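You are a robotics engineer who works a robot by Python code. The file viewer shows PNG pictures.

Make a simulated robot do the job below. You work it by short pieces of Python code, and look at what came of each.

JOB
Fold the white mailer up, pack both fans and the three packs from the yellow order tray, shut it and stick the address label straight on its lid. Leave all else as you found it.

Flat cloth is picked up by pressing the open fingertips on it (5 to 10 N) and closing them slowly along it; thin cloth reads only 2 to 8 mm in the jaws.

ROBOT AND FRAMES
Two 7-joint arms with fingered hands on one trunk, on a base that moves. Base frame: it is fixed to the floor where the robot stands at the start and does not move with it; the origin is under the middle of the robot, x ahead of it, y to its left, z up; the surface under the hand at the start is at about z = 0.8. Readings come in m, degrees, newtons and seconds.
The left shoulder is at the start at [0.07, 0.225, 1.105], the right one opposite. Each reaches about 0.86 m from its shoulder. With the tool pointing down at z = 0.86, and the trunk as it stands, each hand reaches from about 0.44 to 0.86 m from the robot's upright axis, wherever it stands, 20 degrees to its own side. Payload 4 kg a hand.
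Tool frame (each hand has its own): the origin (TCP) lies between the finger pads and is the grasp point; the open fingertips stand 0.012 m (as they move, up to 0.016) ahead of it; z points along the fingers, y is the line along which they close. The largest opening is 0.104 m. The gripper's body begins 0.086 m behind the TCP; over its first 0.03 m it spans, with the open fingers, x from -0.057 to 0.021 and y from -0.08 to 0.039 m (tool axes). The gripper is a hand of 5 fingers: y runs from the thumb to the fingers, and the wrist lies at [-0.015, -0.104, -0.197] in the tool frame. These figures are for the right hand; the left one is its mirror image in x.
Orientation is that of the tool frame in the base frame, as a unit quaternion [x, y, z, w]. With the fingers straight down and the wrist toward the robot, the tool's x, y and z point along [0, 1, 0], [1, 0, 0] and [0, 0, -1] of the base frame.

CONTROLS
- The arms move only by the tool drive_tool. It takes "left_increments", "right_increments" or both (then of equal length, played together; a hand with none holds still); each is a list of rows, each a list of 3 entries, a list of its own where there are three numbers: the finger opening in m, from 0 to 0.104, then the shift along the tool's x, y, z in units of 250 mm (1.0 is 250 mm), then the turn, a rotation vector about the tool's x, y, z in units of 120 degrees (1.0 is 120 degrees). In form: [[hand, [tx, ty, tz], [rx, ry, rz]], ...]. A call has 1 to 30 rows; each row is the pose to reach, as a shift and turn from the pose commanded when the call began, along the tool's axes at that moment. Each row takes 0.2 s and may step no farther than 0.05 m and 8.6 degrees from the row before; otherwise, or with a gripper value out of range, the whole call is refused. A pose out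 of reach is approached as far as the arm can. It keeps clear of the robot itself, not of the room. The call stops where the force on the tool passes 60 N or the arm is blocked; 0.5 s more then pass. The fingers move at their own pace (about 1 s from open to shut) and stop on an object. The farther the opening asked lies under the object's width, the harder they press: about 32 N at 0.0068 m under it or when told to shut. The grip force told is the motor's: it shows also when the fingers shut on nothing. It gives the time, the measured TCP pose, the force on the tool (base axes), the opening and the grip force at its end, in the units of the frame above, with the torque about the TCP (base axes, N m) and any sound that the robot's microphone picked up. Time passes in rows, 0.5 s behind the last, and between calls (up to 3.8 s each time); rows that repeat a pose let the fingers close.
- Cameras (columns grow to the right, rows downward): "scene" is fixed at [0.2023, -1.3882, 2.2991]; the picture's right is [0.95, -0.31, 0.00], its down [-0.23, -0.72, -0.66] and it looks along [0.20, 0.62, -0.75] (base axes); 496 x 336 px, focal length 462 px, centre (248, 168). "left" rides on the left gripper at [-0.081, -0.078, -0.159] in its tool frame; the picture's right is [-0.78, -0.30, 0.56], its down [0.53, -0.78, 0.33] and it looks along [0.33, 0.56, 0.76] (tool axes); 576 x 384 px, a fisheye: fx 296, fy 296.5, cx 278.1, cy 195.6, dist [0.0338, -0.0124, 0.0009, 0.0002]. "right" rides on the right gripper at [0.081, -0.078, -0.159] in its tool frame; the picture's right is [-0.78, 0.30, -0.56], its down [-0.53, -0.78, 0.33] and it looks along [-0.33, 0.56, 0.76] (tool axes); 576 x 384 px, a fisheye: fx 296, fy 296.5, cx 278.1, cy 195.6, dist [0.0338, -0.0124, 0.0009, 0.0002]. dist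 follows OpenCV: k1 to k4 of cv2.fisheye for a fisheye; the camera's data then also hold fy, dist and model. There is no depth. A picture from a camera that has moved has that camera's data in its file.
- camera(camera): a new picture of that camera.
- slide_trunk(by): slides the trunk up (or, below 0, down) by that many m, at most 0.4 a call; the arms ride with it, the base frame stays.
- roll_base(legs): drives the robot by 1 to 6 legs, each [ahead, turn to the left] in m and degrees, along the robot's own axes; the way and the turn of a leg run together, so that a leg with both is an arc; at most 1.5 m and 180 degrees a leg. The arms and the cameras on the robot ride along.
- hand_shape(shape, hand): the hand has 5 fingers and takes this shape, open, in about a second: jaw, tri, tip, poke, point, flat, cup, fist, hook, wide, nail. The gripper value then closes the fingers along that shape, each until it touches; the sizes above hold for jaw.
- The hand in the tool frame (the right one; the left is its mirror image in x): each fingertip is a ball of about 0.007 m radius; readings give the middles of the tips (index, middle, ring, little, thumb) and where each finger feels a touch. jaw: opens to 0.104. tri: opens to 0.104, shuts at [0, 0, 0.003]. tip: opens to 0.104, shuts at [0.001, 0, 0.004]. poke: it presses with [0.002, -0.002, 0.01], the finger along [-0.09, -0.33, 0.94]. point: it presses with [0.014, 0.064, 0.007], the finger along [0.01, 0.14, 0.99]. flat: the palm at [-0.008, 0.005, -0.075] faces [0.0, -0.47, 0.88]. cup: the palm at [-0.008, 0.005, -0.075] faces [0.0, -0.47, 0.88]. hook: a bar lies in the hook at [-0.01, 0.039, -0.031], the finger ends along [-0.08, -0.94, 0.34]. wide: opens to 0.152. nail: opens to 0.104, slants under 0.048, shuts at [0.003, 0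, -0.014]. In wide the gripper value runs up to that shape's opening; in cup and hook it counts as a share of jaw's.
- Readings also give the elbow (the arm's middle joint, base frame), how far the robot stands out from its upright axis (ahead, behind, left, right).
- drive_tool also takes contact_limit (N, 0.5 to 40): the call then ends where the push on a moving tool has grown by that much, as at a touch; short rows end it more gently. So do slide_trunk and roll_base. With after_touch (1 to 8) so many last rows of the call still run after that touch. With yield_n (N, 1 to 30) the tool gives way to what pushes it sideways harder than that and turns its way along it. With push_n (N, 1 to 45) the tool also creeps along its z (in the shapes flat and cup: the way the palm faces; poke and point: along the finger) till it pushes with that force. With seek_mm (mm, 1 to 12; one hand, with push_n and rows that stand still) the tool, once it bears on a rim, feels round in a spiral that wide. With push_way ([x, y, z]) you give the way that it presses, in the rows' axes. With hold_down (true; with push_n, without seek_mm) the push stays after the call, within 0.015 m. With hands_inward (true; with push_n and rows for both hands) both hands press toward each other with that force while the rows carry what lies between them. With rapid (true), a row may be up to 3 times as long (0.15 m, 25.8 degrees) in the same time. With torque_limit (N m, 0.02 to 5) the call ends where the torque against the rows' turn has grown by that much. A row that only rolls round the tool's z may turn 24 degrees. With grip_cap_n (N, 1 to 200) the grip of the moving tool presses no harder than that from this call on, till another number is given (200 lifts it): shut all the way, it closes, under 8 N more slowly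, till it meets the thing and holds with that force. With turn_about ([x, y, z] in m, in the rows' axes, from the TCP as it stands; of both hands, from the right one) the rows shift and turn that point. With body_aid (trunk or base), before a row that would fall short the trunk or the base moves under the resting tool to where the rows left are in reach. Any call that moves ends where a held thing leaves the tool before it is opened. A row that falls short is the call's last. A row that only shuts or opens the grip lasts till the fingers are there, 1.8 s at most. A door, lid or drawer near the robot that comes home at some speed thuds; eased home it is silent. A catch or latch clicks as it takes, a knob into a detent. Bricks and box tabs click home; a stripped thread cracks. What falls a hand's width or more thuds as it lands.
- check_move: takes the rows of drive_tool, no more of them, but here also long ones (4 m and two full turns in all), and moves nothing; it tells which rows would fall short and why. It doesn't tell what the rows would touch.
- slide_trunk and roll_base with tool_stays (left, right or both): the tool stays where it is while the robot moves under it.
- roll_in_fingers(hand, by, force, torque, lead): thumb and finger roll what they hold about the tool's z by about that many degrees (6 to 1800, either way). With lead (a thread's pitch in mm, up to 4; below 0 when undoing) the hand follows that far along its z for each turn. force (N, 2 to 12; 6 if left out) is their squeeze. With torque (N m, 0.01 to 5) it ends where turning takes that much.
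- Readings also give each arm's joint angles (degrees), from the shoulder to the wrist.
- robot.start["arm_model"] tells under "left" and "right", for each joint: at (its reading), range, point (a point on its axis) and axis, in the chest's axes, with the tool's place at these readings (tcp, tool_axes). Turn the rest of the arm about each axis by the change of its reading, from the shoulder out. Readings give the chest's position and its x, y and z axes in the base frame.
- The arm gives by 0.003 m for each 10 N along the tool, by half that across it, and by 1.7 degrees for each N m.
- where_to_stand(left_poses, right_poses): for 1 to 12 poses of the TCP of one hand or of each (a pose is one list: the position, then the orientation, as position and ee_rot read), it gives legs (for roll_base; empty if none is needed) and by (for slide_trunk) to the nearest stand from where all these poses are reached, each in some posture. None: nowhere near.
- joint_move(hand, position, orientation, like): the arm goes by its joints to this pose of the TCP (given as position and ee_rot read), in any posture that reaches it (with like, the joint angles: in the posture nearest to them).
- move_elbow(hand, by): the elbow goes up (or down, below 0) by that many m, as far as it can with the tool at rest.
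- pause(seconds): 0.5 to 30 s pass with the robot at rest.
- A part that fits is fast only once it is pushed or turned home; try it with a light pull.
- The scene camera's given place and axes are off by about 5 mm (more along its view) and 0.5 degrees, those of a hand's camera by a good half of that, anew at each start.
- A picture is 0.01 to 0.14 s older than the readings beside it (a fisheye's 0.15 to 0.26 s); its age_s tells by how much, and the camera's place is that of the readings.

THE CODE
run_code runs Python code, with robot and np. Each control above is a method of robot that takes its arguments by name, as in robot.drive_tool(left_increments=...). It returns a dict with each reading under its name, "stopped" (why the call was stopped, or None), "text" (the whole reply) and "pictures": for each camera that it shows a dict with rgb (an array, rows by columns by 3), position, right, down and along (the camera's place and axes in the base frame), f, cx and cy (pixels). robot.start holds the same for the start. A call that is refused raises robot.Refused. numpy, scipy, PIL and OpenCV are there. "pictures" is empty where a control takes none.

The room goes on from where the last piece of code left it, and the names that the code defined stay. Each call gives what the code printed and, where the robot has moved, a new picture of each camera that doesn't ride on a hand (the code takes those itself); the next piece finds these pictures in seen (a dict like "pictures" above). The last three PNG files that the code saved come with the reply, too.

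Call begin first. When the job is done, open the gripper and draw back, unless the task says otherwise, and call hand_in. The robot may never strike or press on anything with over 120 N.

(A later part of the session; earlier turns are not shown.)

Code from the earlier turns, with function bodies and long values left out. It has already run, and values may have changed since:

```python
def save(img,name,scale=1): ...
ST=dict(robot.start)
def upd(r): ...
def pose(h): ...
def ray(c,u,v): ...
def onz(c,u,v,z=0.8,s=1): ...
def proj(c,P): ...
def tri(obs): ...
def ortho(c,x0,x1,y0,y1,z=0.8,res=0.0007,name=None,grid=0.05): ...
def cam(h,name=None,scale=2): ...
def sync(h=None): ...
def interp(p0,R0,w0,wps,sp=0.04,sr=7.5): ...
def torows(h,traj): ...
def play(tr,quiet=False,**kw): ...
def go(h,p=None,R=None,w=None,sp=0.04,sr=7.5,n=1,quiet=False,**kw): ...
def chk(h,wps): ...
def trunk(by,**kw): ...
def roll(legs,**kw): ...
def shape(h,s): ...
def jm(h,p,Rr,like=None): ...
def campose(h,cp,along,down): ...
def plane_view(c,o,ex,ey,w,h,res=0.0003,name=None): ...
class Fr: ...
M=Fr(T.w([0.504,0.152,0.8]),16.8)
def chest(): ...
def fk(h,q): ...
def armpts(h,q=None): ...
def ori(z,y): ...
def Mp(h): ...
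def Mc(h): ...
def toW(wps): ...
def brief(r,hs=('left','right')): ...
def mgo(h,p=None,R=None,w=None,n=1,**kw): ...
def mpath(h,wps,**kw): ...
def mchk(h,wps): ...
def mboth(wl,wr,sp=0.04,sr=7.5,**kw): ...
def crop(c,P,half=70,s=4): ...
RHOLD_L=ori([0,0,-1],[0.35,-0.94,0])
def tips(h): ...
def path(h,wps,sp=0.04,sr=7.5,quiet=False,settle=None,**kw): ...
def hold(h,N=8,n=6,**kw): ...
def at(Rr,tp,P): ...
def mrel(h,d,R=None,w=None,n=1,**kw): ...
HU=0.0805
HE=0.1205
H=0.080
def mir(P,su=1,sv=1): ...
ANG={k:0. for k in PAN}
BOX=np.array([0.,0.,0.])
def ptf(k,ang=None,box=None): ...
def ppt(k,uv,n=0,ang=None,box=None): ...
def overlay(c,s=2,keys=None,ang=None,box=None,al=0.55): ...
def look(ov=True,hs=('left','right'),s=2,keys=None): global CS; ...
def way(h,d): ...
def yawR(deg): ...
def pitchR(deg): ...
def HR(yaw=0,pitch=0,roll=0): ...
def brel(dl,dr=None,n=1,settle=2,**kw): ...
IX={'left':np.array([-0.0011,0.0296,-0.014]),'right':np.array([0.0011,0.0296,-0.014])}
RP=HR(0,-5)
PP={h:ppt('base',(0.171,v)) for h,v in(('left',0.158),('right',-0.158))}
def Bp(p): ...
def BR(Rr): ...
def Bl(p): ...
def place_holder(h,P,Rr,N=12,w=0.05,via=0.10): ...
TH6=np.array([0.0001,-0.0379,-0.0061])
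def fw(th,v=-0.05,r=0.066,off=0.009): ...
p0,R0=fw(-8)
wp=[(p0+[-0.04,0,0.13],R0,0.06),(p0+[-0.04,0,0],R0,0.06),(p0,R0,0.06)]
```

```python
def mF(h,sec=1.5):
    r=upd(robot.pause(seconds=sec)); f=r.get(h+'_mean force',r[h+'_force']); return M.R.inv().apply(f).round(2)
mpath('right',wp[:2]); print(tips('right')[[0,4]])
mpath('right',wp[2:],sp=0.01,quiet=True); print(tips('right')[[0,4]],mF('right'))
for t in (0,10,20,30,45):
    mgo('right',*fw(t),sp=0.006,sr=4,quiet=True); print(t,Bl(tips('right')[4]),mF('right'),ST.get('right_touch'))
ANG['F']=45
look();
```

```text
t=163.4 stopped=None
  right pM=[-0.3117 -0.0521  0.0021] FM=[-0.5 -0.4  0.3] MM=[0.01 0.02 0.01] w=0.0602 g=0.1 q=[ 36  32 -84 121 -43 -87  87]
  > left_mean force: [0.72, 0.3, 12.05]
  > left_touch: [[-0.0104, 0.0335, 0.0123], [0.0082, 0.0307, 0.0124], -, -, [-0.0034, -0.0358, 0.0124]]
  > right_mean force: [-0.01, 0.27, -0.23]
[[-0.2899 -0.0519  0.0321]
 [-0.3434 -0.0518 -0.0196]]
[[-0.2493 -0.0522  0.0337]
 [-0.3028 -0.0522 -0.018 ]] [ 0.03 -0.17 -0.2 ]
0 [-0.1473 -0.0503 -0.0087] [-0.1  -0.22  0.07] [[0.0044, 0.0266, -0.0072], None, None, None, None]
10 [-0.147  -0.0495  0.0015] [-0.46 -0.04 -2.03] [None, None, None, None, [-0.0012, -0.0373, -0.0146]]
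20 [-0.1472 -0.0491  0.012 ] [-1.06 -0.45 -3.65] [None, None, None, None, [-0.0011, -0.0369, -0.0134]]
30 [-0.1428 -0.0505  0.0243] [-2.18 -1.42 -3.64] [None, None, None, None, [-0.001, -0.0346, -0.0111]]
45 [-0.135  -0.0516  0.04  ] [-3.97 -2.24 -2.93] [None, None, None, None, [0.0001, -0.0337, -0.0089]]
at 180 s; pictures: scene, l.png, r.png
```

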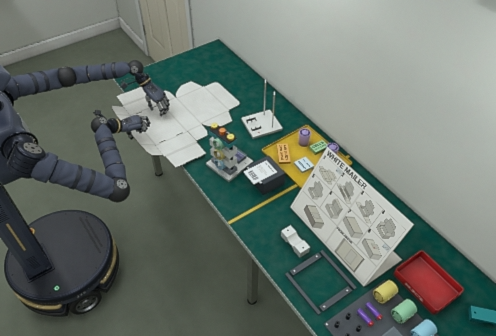

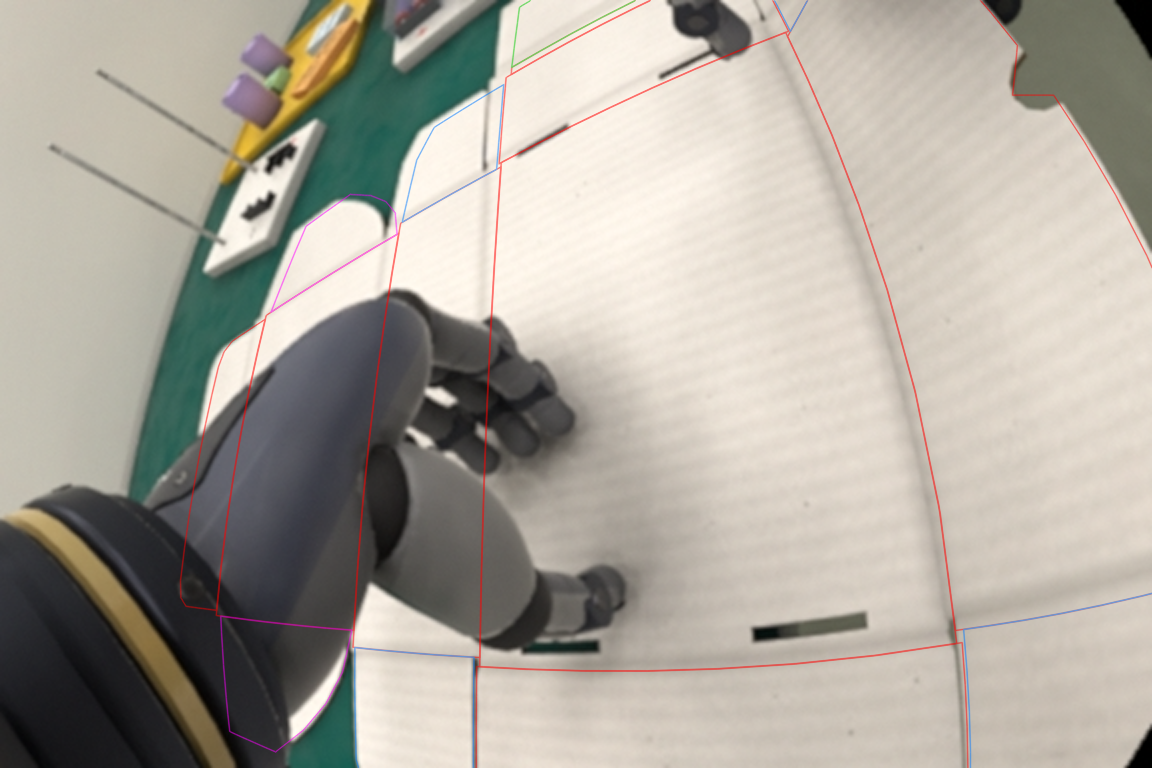

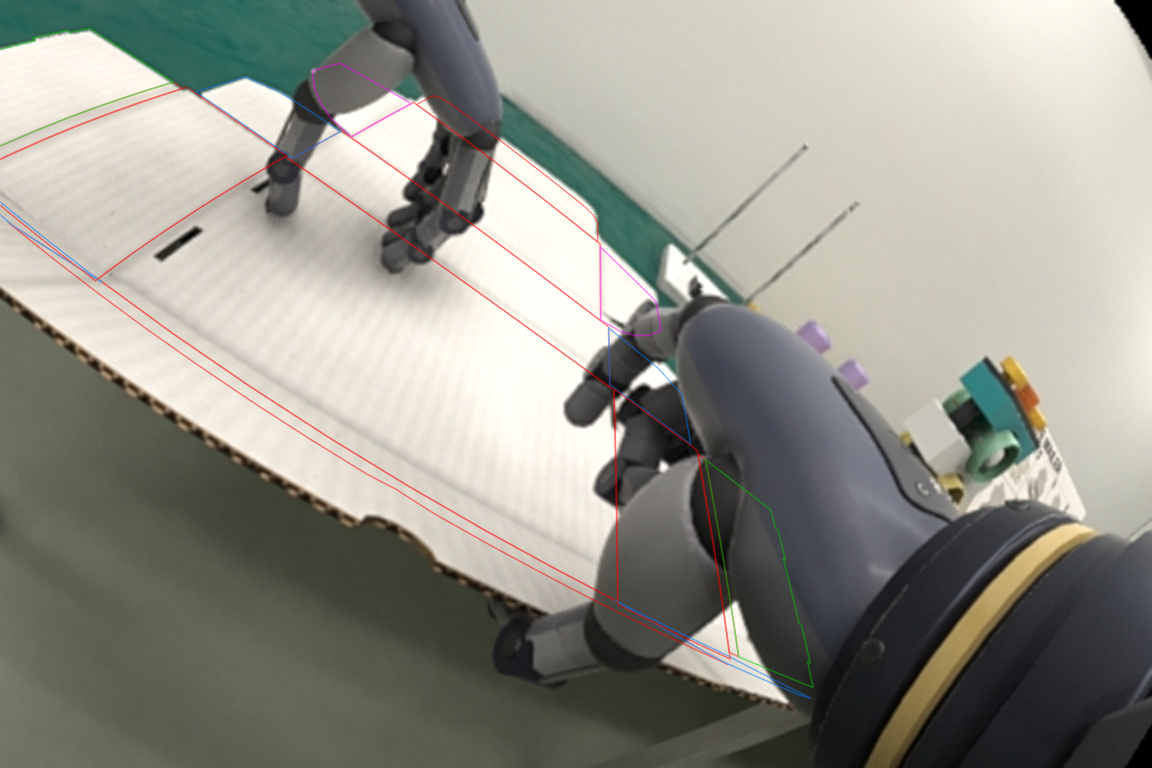

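```python
from scipy.optimize import least_squares
def fit(obs,keys=(),box=True,apply=True,s=2):
    # obs: (cam,panel,(u,v),(px,py))
    def un(x):
        a=dict(ANG); b=BOX.copy()
        if box: b=x[:3]*[1e-3,1e-3,1]
        for i,k in enumerate(keys): a[k]=x[(3 if box else 0)+i]
        return a,b
    def f(x):
        a,b=un(x)
        return np.concatenate([(proj(c,M.w(ppt(k,uv,0,a,b)))[0]+.5)*s-.5-np.array(px) for c,k,uv,px in obs])
    x0=np.r_[BOX*[1e3,1e3,1] if box else [],[ANG[k] for k in keys]]
    r=least_squares(f,x0); a,b=un(r.x); print('box',b,{k:round(a[k],1) for k in keys},'res',r.fun.round(0))
    if apply: BOX[:]=b; ANG.update(a)
hold('left',30)
print(mF('right'),Bl(tips('right')[4]))
look();
```

```text
t=182.1 stopped=None
  left pM=[-0.1271  0.0646  0.0147] FM=[-0.4  1.1 30.1] MM=[ 0.58  0.39 -0.12] w=0.0502 g=0.0 q=[ 70  13 -62  48  86 -66 -47]
  > left_mean force: [-0.38, 0.04, 24.72]
  > left_touch: [[-0.0098, 0.0322, 0.0121], -, -, -, [-0.0041, -0.0379, 0.0121]]
  > right_mean force: [-0.67, -0.87, -5.63]
  > right_touch: [-, -, -, -, [-0.0002, -0.0318, -0.008]]
[-0.52  0.35 -4.45] [-0.1349 -0.0499  0.0404]
at 184 s; pictures: scene, l.png, r.png
```

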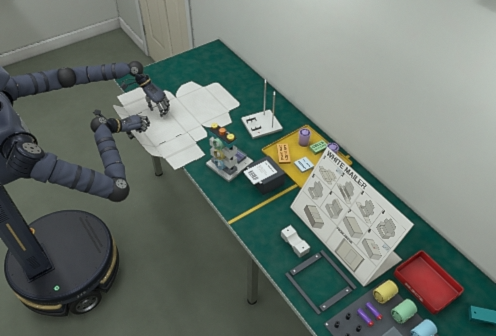

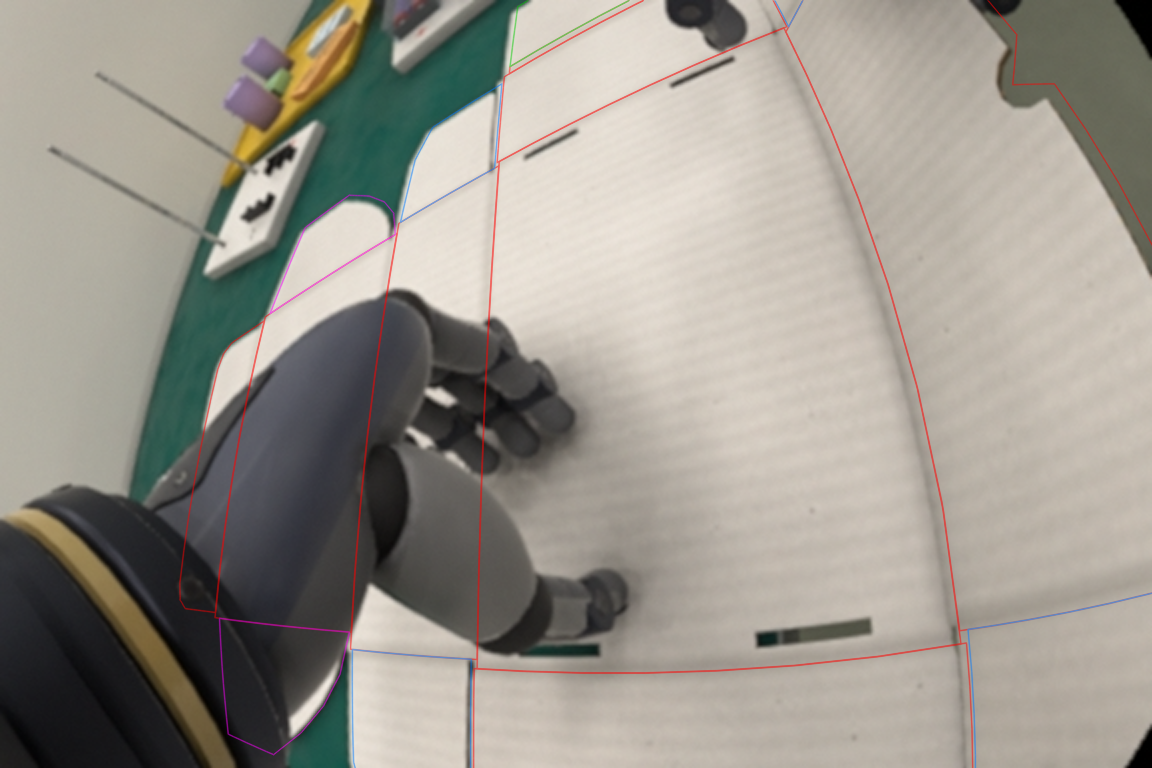

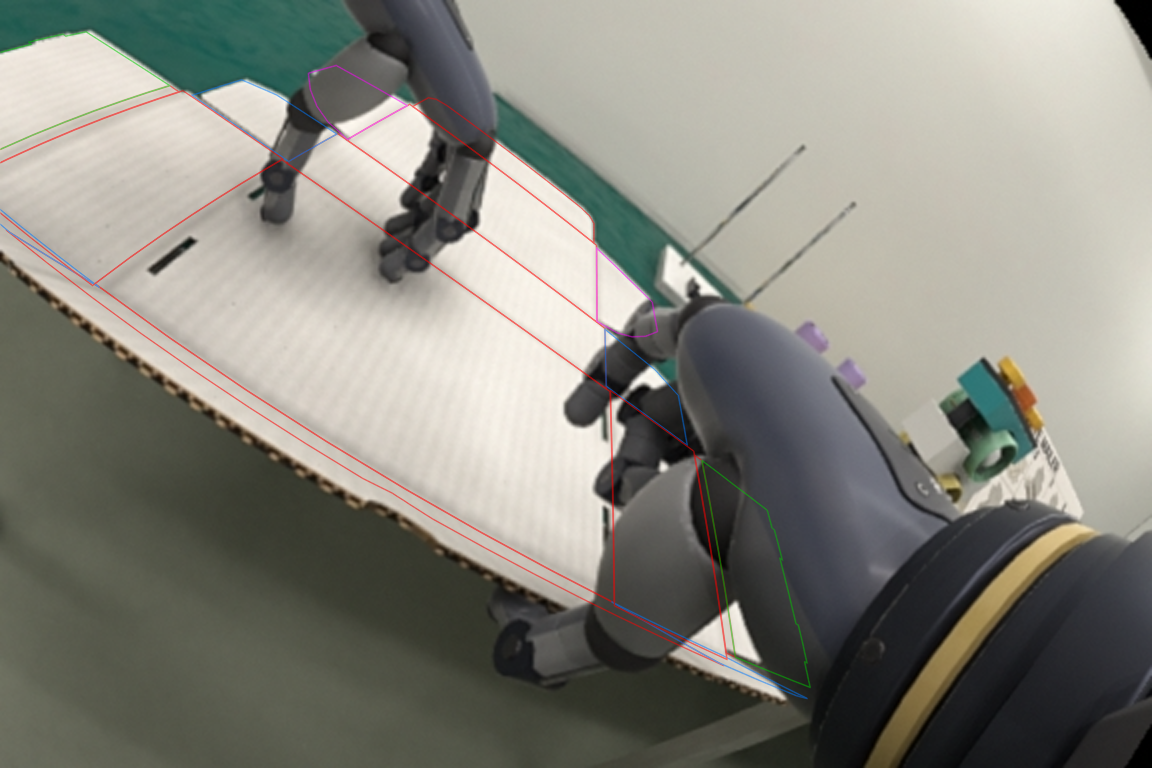

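```python
def upd(r):
    for h in('left','right'): ST[h+'_touch']=None
    for k,v in r.items():
        if k not in('pictures',): ST[k]=v
    return r
def tq(t,F): t=np.radians(t); return round(-float(F@[np.sin(t),0,np.cos(t)])*0.066,3)
for t in (60,75,90,105,115,105,95,85,75,65):
    mgo('right',*fw(t),sp=0.006,sr=4,quiet=True); F=mF('right',1); print(t,Bl(tips('right')[4]),F,tq(t,F),ST.get('right_touch'))
ANG['F']=75
look();
```

```text
60 [-0.1227 -0.0487  0.0535] [-2.06  0.14 -3.8 ] 0.243 [None, None, None, None, [-0.0002, -0.033, -0.0086]]
75 [-0.1084 -0.0493  0.062 ] [-3.05  0.43 -2.88] 0.244 [None, None, None, None, [0.0006, -0.0328, -0.0065]]
  dev right [-0.0041 -0.0015  0.    ] 0.7 deg
90 [-0.0933 -0.0495  0.0667] [-3.28  0.63 -2.5 ] 0.216 [None, None, None, None, [-0.0002, -0.0324, -0.0052]]
105 [-0.0752 -0.0507  0.0672] [-3.76 -0.01 -1.81] 0.209 [None, None, None, None, [0.0006, -0.0316, -0.0057]]
115 [-0.0644 -0.0514  0.0669] [-3.36 -0.54  0.31] 0.21 [None, None, None, None, [-0.0003, -0.0329, -0.0039]]
105 [-0.074  -0.0484  0.0698] [-1.1  -0.66  0.78] 0.083 [None, None, None, None, [-0.0004, -0.0321, -0.0051]]
95 [-0.0841 -0.05    0.0663] [-1.57 -0.21  1.42] 0.111 [None, None, None, None, [0.0006, -0.032, -0.0048]]
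85 [-0.0955 -0.0506  0.0639] [-0.41  0.24 -0.15] 0.028 [None, None, None, None, [-0.0003, -0.0306, -0.0052]]
75 [-0.1054 -0.0488  0.0609] [-0.12 -0.08  0.03] 0.007 None
65 [-0.1155 -0.049   0.0565] [0.08 0.09 0.  ] -0.005 None
at 207 s; pictures: scene, l.png, r.png
```

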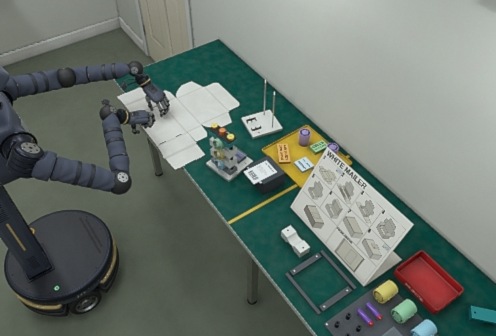

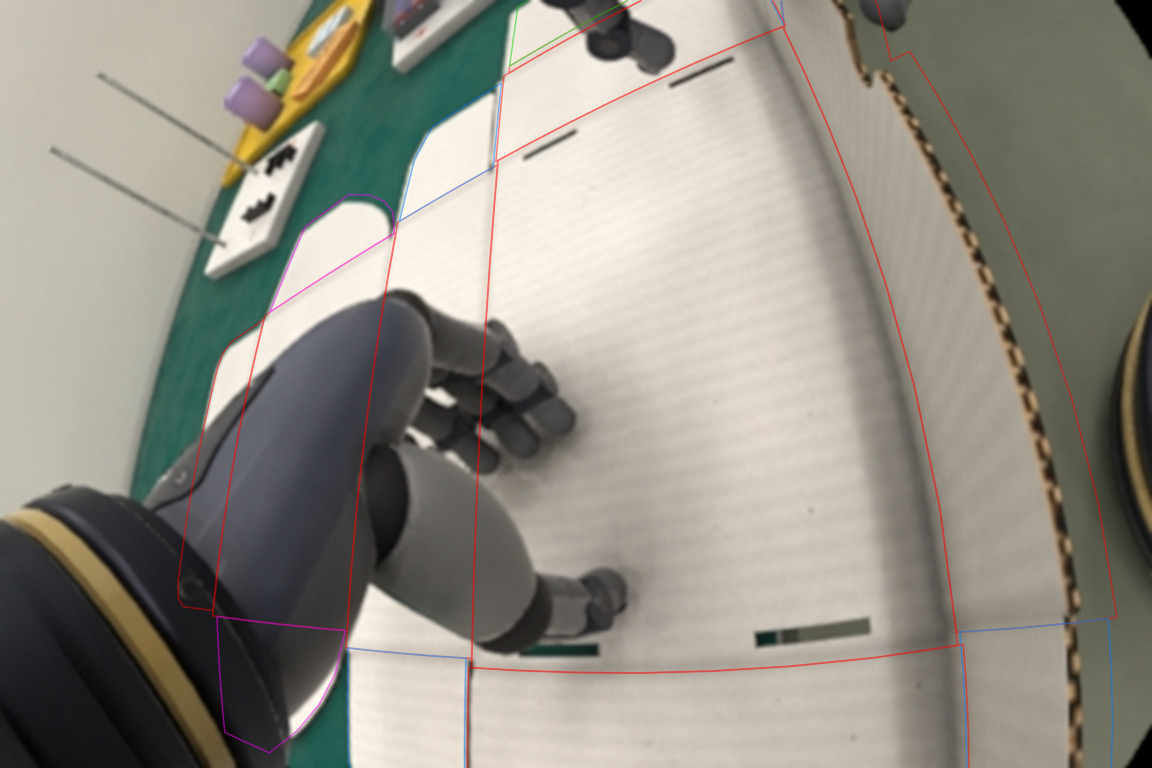

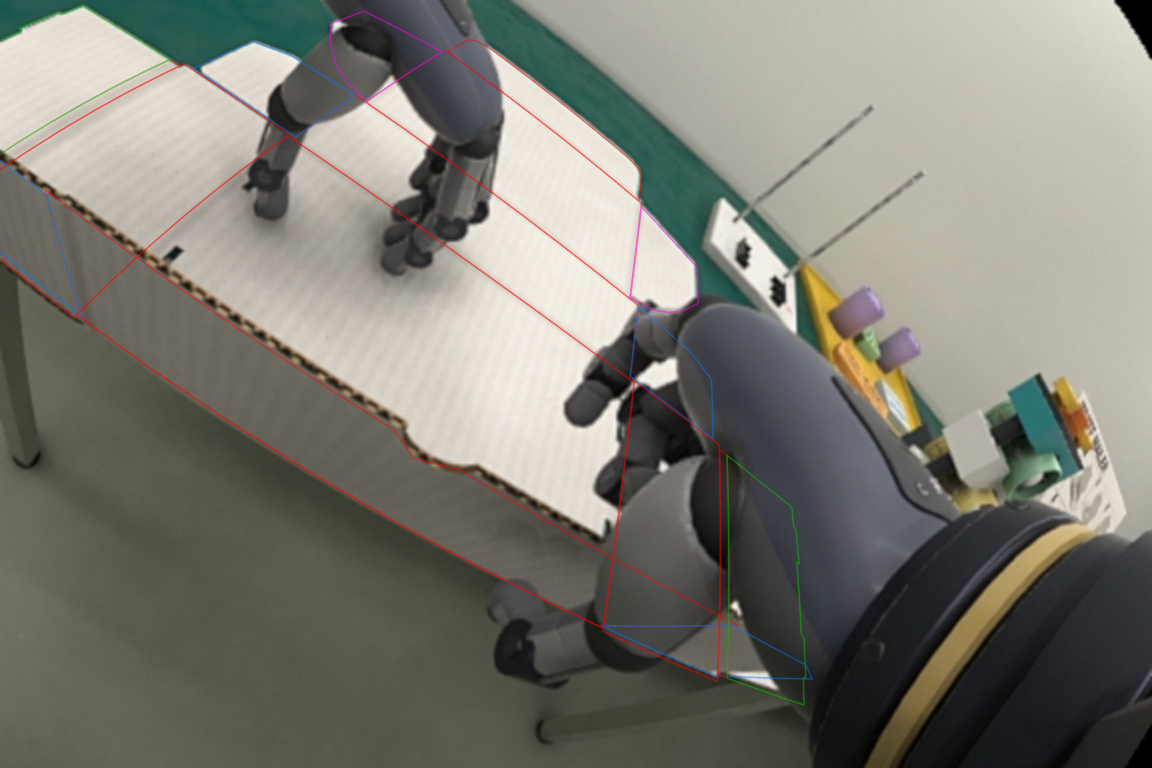

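```python
mpath('right',[(*fw(t),None) for t in(80,95,110,118,123)],sp=0.008,sr=4,quiet=True); print(Bl(tips('right')[4]),mF('right',1))
mpath('right',[(*fw(t),None) for t in(110,95,80,70)],sp=0.008,sr=4,quiet=True)
ANG['F']=90
look();
```

```text
[-0.051  -0.0488  0.0607] [-3.65 -0.73  0.24]
at 213 s; pictures: scene, l.png, r.png
```

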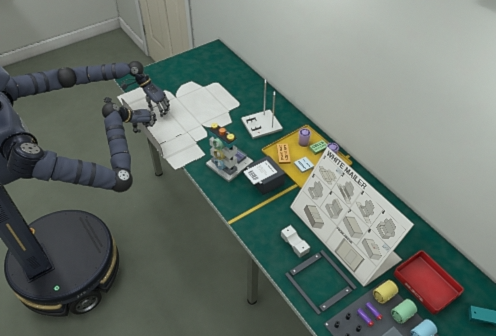

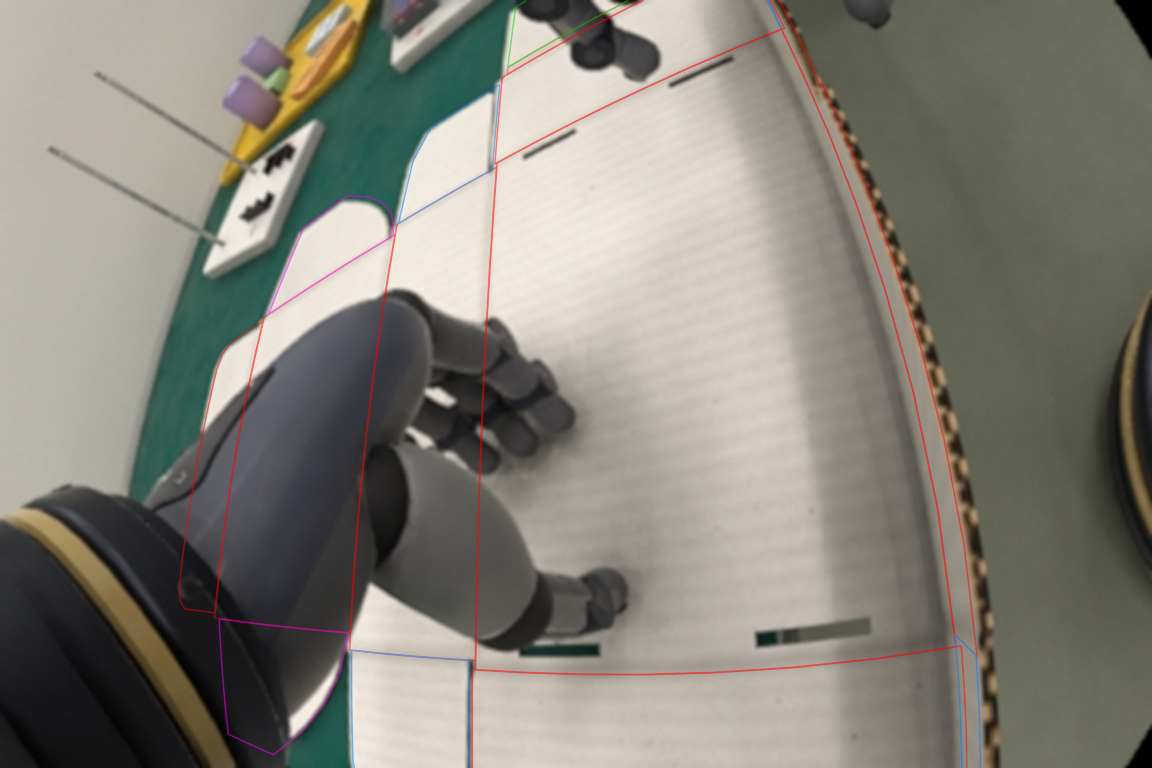

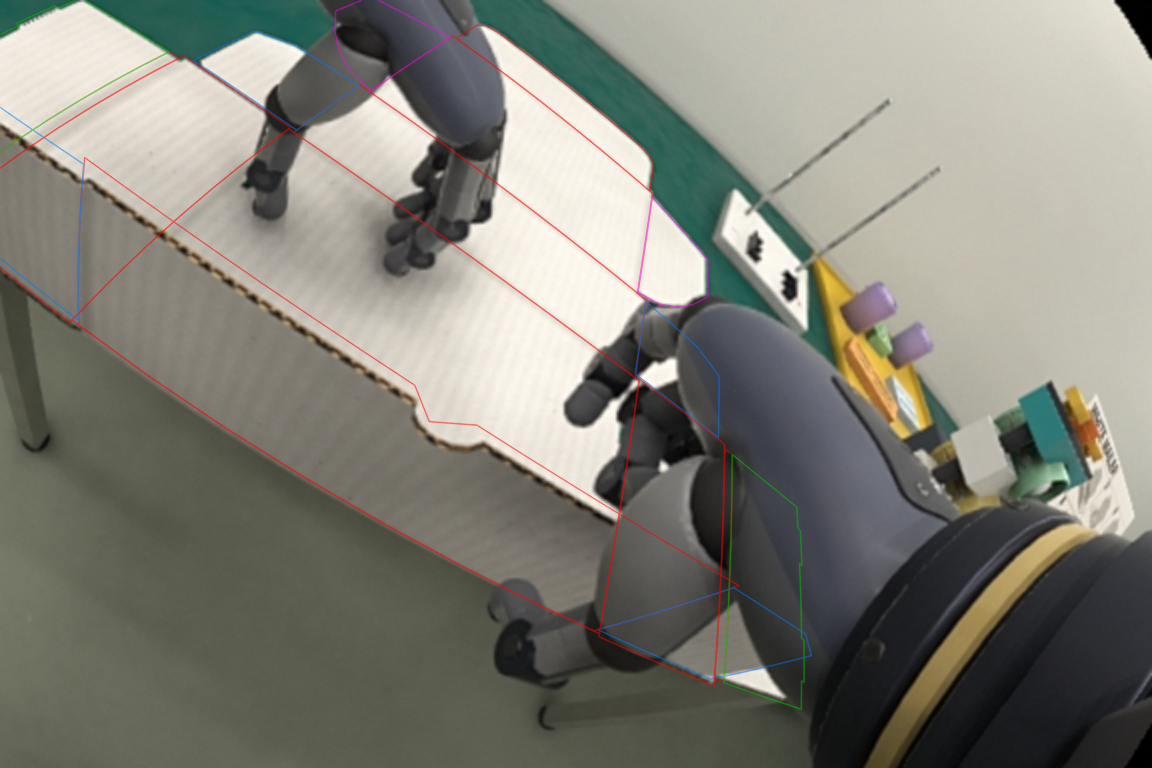

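```python
ANG['F']=88.5
mgo('right',w=0.08,n=3,quiet=True); print(ST['right_fingertips'])
TH8=np.array(ST['right_fingertips'][4])
def earpt(sF,sV,a,r=0.055,z=0.055,off=0.0095):
    t=np.radians(a); e=np.array([-sF*np.sin(t),sV*np.cos(t),0]); n=np.array([-sF*np.cos(t),-sV*np.sin(t),0])
    return Bp(np.array([sF*HU,sV*HE,z])+r*e-off*n)
def efr(a):
    Rr=BR(HR(15+40*max(a,0)/120,15)); return at(Rr,TH8,earpt(-1,-1,a)),Rr
p0,R0=efr(-15)
wp=[(Mc('right')[0]+[-0.005,0,0.05],None,None),(p0+[0,0,0.06],R0,None),(p0,R0,None)]
if mchk('right',wp+[(*efr(a),None) for a in(30,60,90,120)]):
    mpath('right',wp,quiet=True)
    for a in (0,15,30,45,60,75,90,105,115):
        mgo('right',*efr(a),sp=0.008,sr=4,quiet=True); print(a,Bl(tips('right')[4]),mF('right',0.6),ST['right_touch'])
    mpath('right',[(*efr(a),None) for a in(100,85,70,60)],sp=0.008,sr=4,quiet=True)
    ANG['eFR']=83
    look();
```

```text
[[0.0003, 0.047, 0.0036], [-0.0086, -0.0038, -0.0473], [-0.0251, -0.0066, -0.0548], [-0.0364, -0.008, -0.0617], [-0.0001, -0.0482, 0.0026]]
right every row is in reach
0 [-0.0897 -0.1742  0.0538] [0.07 0.23 0.63] None
15 [-0.0754 -0.176   0.0541] [-1.17  0.26 -0.96] [None, None, None, None, [-0.0011, -0.0414, 0.0051]]
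30 [-0.0642 -0.1745  0.0531] [-4.46 -2.24 -0.21] [None, None, None, None, [-0.0016, -0.0435, 0.0051]]
45 [-0.0532 -0.1725  0.0556] [-8.77 -7.81  1.3 ] [None, None, None, None, [-0.0016, -0.0466, 0.0053]]
  dev right [-0.0016 -0.008   0.0012] 1.0 deg
60 [-0.0445 -0.1687  0.0561] [-11.98 -16.5    2.83] [None, None, None, None, [-0.0019, -0.0497, 0.0048]]
  dev right [-0.0028 -0.0104  0.0025] 1.3 deg
75 [-0.0401 -0.1573  0.0575] [-12.71 -18.47   6.92] [None, None, None, None, [-0.0009, -0.0501, 0.0063]]
  dev right [-0.0006 -0.0106  0.0049] 1.9 deg
90 [-0.0343 -0.1448  0.0603] [-14.44 -22.28   9.29] [None, None, None, None, [-0.0011, -0.0526, 0.0053]]
  dev right [ 0.0006 -0.0156  0.0045] 2.2 deg
105 [-0.0349 -0.1404  0.0594] [-16.24 -28.39  11.14] [None, None, None, None, [-0.0035, -0.0559, 0.0036]]
115 [-0.0248 -0.1033  0.0578] [-2.17  1.24  2.31] [None, None, None, None, [-0.0089, -0.0565, 0.0089]]
at 238 s; pictures: scene, l.png, r.png
```

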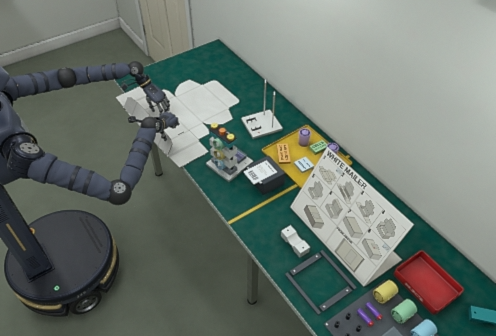

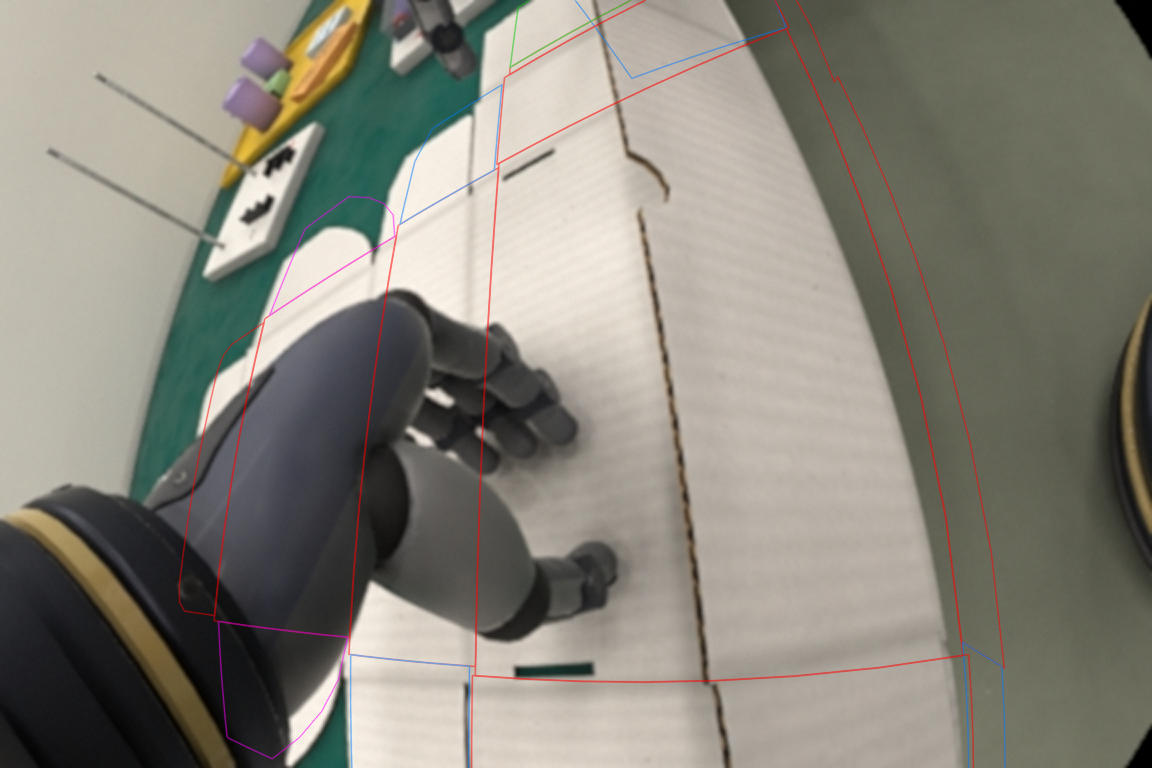

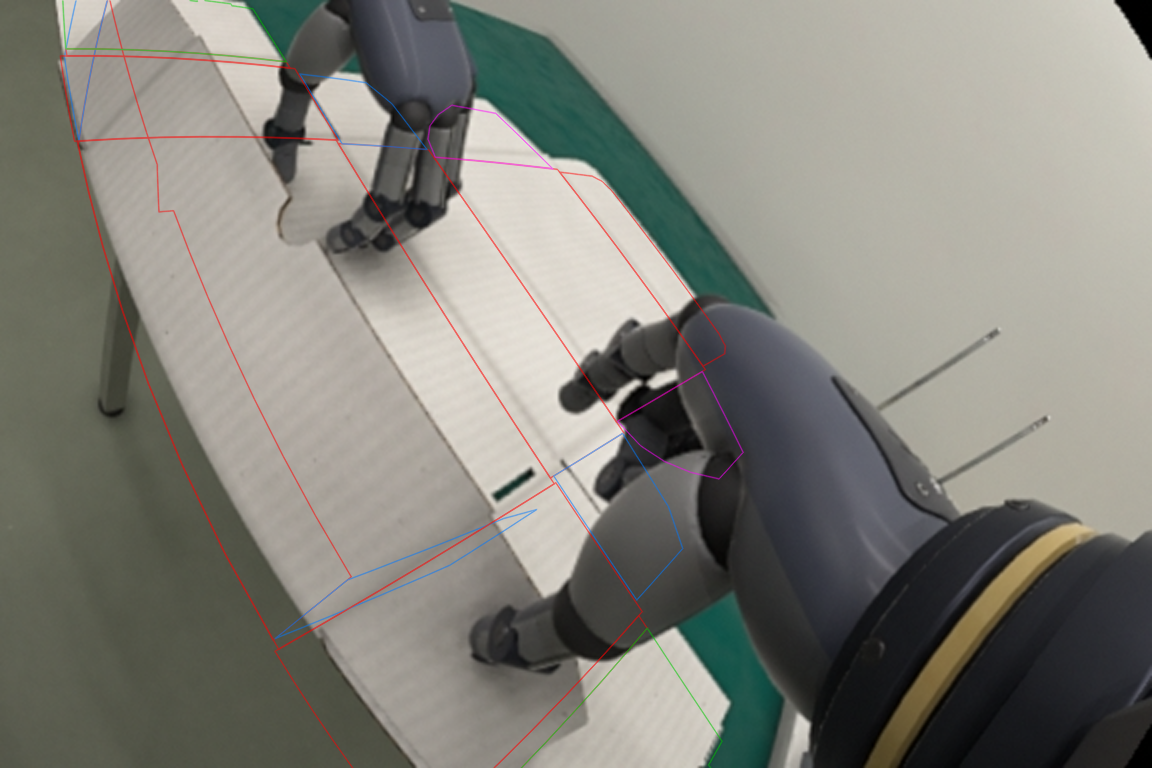

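```python
sync('right')
mrel('right',[-0.03,-0.005,0.03],sp=0.01); mrel('right',[-0.02,0,0.05],sp=0.02,quiet=True)
ANG['eFR']=0; ANG['F']=130
look(ov=False);
```

```text
t=240.7 stopped=None
  right pM=[-0.1888 -0.1372  0.0994] FM=[-0.2  0.3  0.3] MM=[ 0.   -0.02  0.02] w=0.0813 g=0.1 q=[ 58  47 -55 103  59 -54  15]
  > left_mean force: [5.18, -5.98, 29.68]
  > left_touch: [[-0.0091, 0.0384, 0.0114], [0.0062, 0.0307, 0.0119], -, -, [-0.0056, -0.0473, 0.0097]]
  > right_mean force: [-0.1, -0.11, 0.0]
at 243 s; pictures: scene, l.png, r.png
```

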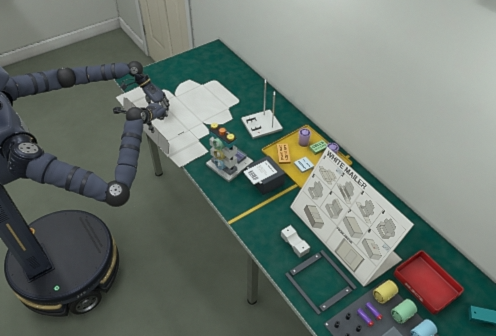

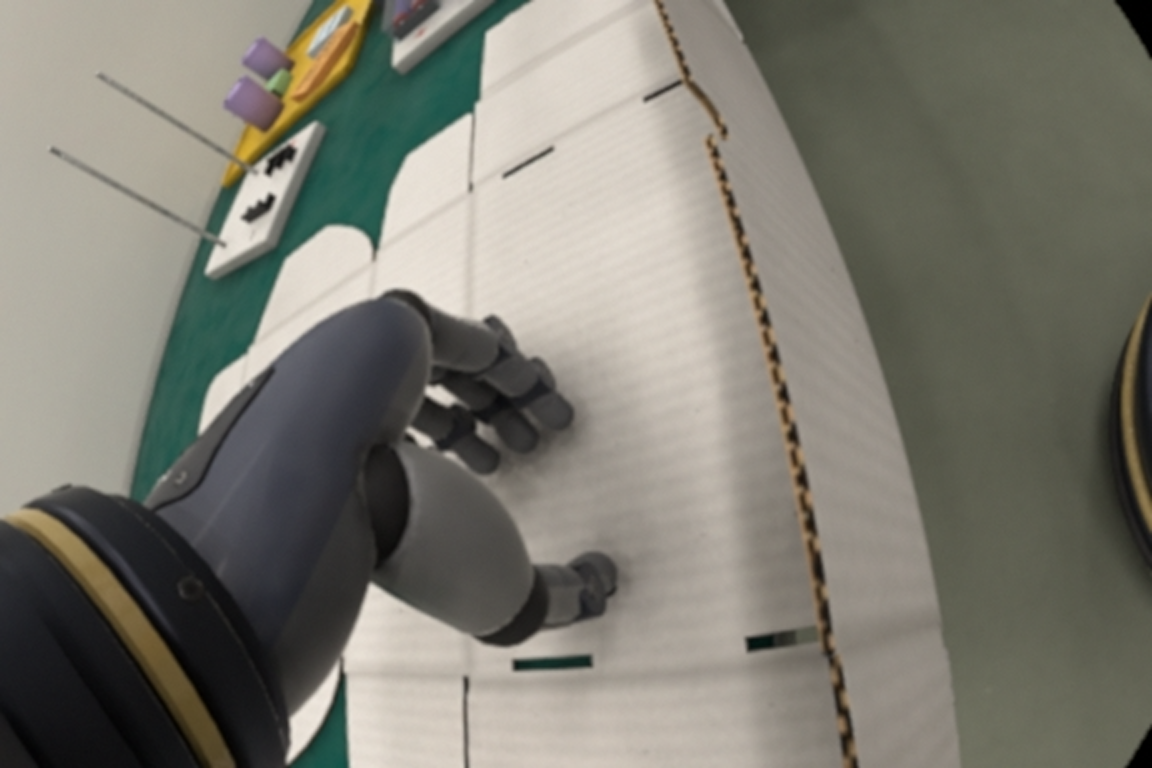

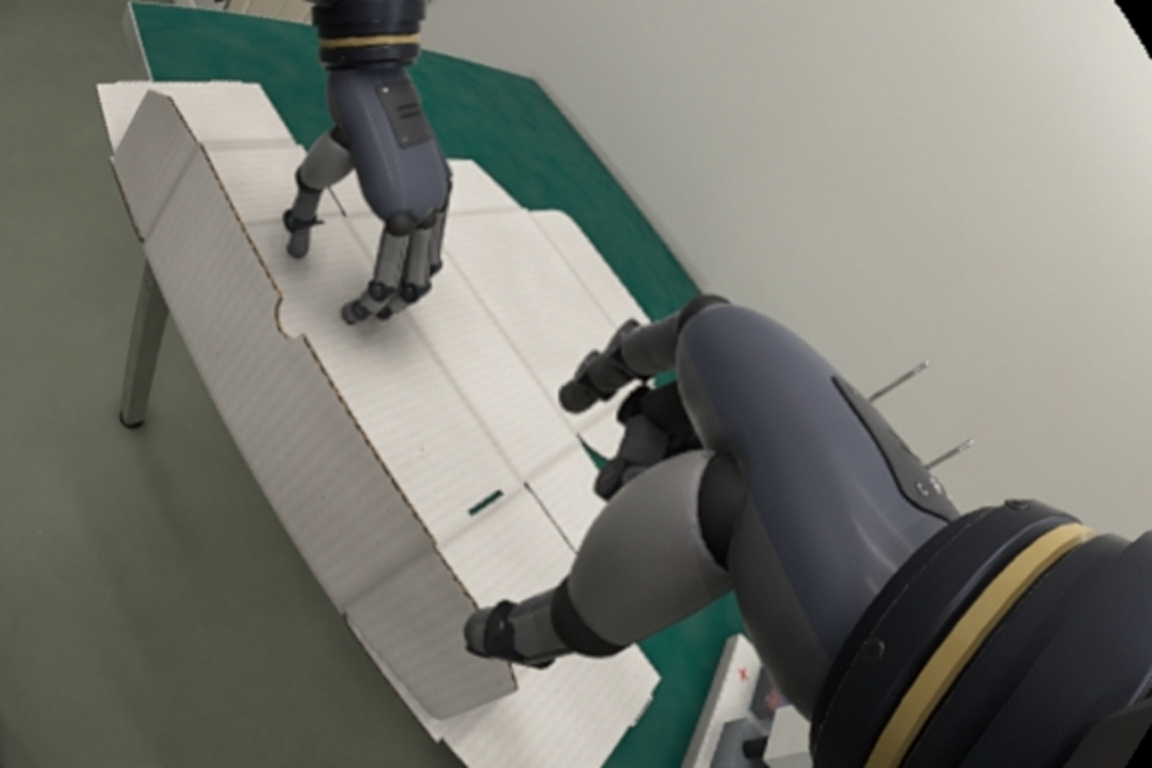

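```python
cl,cr=CS['left'],CS['right']
obs=[(cr,'F',(-HU-H,0.01),(281,298)),(cr,'F',(-HU-H,-0.01),(303,336)),(cr,'F',(-HU-H,-HE),(433,541)),(cr,'F',(-HU-H,HE),(201,144)),
(cr,'base',(HU+0.002,-0.122),(525,484)),(cr,'base',(0.026,-0.1175),(470,512)),(cr,'base',(0.058,-0.1175),(502,493)),
(cr,'eFR',(-0.0835,-0.1975),(440,720)),(cr,'eFR',(-0.143,-0.1975),(516,688)),
(cl,'base',(0.058,0.1175),(513,665)),(cl,'base',(0.026,0.1175),(592,661)),(cl,'base',(-0.026,0.1175),(747,644)),(cl,'base',(0.058,-0.1175),(503,176)),(cl,'base',(0.026,-0.1175),(553,149)),
(cl,'F',(-HU-H,-0.01),(685,78)),(cl,'F',(-HU-H,0.01),(712,140))]
fit(obs,['F','eFR'])
save(overlay(cr),'r.png')
print(ST['left_fingertips'])
```

```text
box [-0.149  -0.001   3.2378] {'F': np.float64(104.0), 'eFR': np.float64(3.8)} res [  0.  -6.  -2. -10.   2.  -7.  -1.  -4.  -1.  -3.  -3.  -1.  -3.  -3.  -3.   1.   3.  -1.   1.   0.  -0.   1.   1.   2.   2.  -5.   2.  -6.  -0.  -2. -10.
 -15.]
[[-0.0056, 0.0364, 0.0041], [0.0121, 0.0341, 0.0036], [0.0286, 0.0318, 0.0004], [0.0431, 0.0344, -0.0117], [0.0009, -0.0266, 0.0031]]
at 243 s; pictures: r.png
```

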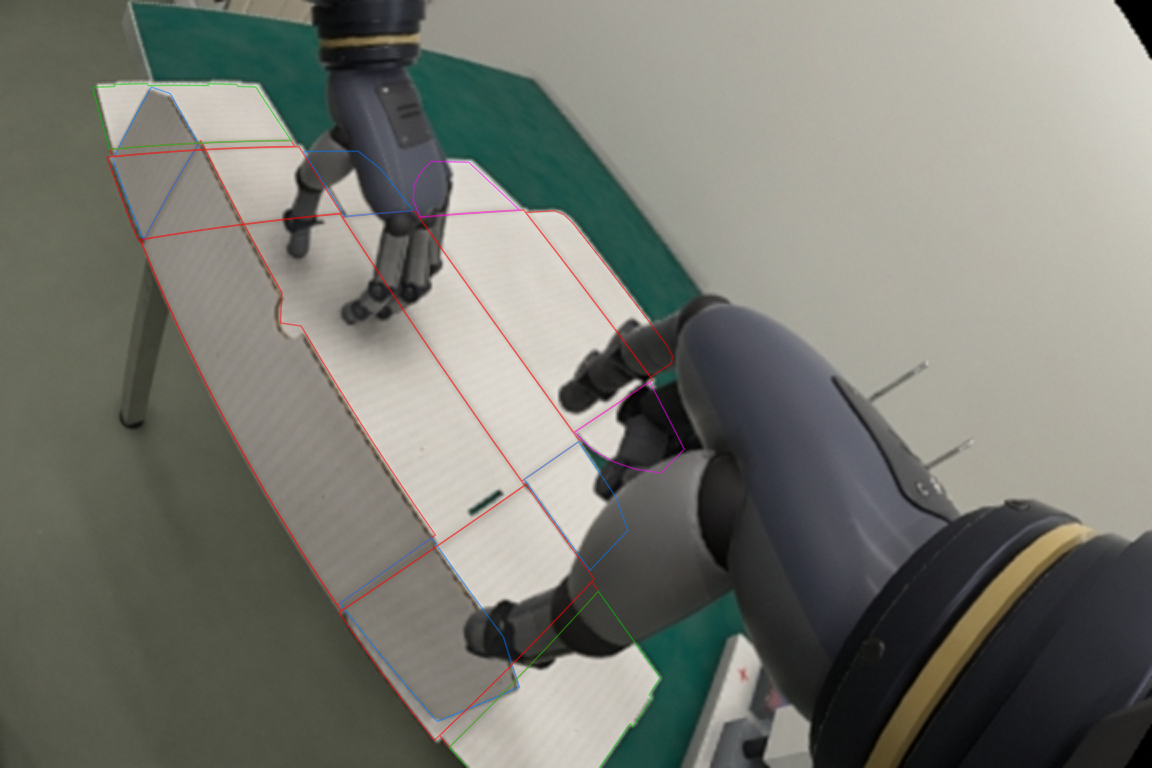

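```python
def lift(h,dz=0.02,**kw):
    sync(h); tgt=Mc(h)[0]+[0,0,dz]
    for i in range(3):
        r=mgo(h,tgt,sp=0.02,quiet=True,**kw)
        if r['stopped'] is None: break
    sync(h)
def place_holder(h,P,Rr,N=25,w=0.05,via=0.10):
    mpath(h,[(Bp([P[0],P[1],via]),BR(Rr),w),(Bp([P[0],P[1],0.022]),BR(Rr),w,3)],quiet=True)
    mgo(h,Bp([P[0],P[1],0.004]),BR(Rr),sp=0.002,contact_limit=2.5,quiet=True)
    return hold(h,N)
lift('left',0.015)
place_holder('left',(0.025,0.065),RHOLD_L,25,via=0.03)
IX8=np.array([0.0003,0.047,0.0036])
def fwi(th,v=-0.06,r=0.066,off=0.0105):
    t=np.radians(th); d=np.array([-np.cos(t),0,np.sin(t)]); n=np.array([np.sin(t),0,np.cos(t)])
    Rr=BR(HR(0,0)); return at(Rr,IX8,Bp(np.array([-HU,v,0.001])+r*d+off*n)),Rr
p0,R0=fwi(112)
mpath('right',[(p0+[0,0,0.07],R0,0.08),(p0,R0,0.08)],sp=0.02,quiet=True)
for t in (100,90,80,70,62):
    mgo('right',*fwi(t),sp=0.006,quiet=True,contact_limit=6); F=mF('right',0.8); print(t,Bl(tips('right')[0]),F,tq(t,F),ST['right_touch'][0] if ST['right_touch'] else None)
mpath('right',[(*fwi(t),None) for t in(75,90,104)],sp=0.008,quiet=True)
ANG['F']=90
look();
```

```text
dev left [-0.0005 -0.0004 -0.0166] 0.5 deg
  dev left [-0.001   0.0026 -0.0053] 0.6 deg
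  dev left [-0.0007  0.0028  0.0112] 0.6 deg
t=246.6 stopped=stopped in row 3 (left hand): the force on the tool changed by as much as was asked; the commanded pose now lies on the row's line, as far along as the tool got
  left pM=[-0.1276  0.0682  0.0152] FM=[0.2 0.6 0. ] MM=[-0.07  0.    0.02] w=0.0508 g=0.1 q=[ 69  15 -61  51  83 -66 -41]
  > left_touch: [[-0.0097, 0.0344, 0.0113], -, -, -, -]
  > stopped in row 3 (left hand): the force on the tool changed by as much as was asked; the commanded pose now lies on the row's line, as far along as the tool got
t=248.2 stopped=None
  left pM=[-0.1279  0.069   0.0164] FM=[ 0.5  2.1 25.5] MM=[0.15 0.19 0.1 ] w=0.0492 g=0.2 q=[ 69  15 -61  51  83 -65 -42]
  > left_mean force: [-0.28, 1.44, 18.67]
  > left_touch: [[-0.0102, 0.0334, 0.012], [0.0087, 0.0306, 0.012], -, -, [-0.0037, -0.0371, 0.0116]]
  > right_mean force: [0.16, 0.06, -0.13]
100 [-0.0591 -0.059   0.0659] [-0.14 -0.04 -0.13] 0.008 None
90 [-0.0711 -0.0592  0.0686] [ 0.31  0.09 -0.02] -0.02 None
80 [-0.0814 -0.0606  0.0696] [0.94 0.37 0.43] -0.066 [-0.0009, 0.0413, 0.0037]
70 [-0.0938 -0.0603  0.0685] [ 1.17  0.27 -0.32] -0.065 [0.0002, 0.0415, 0.0064]
62 [-0.1016 -0.0599  0.0653] [ 1.55 -0.28  0.  ] -0.09 [-0.0001, 0.0416, 0.006]
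at 263 s; pictures: scene, l.png, r.png
```

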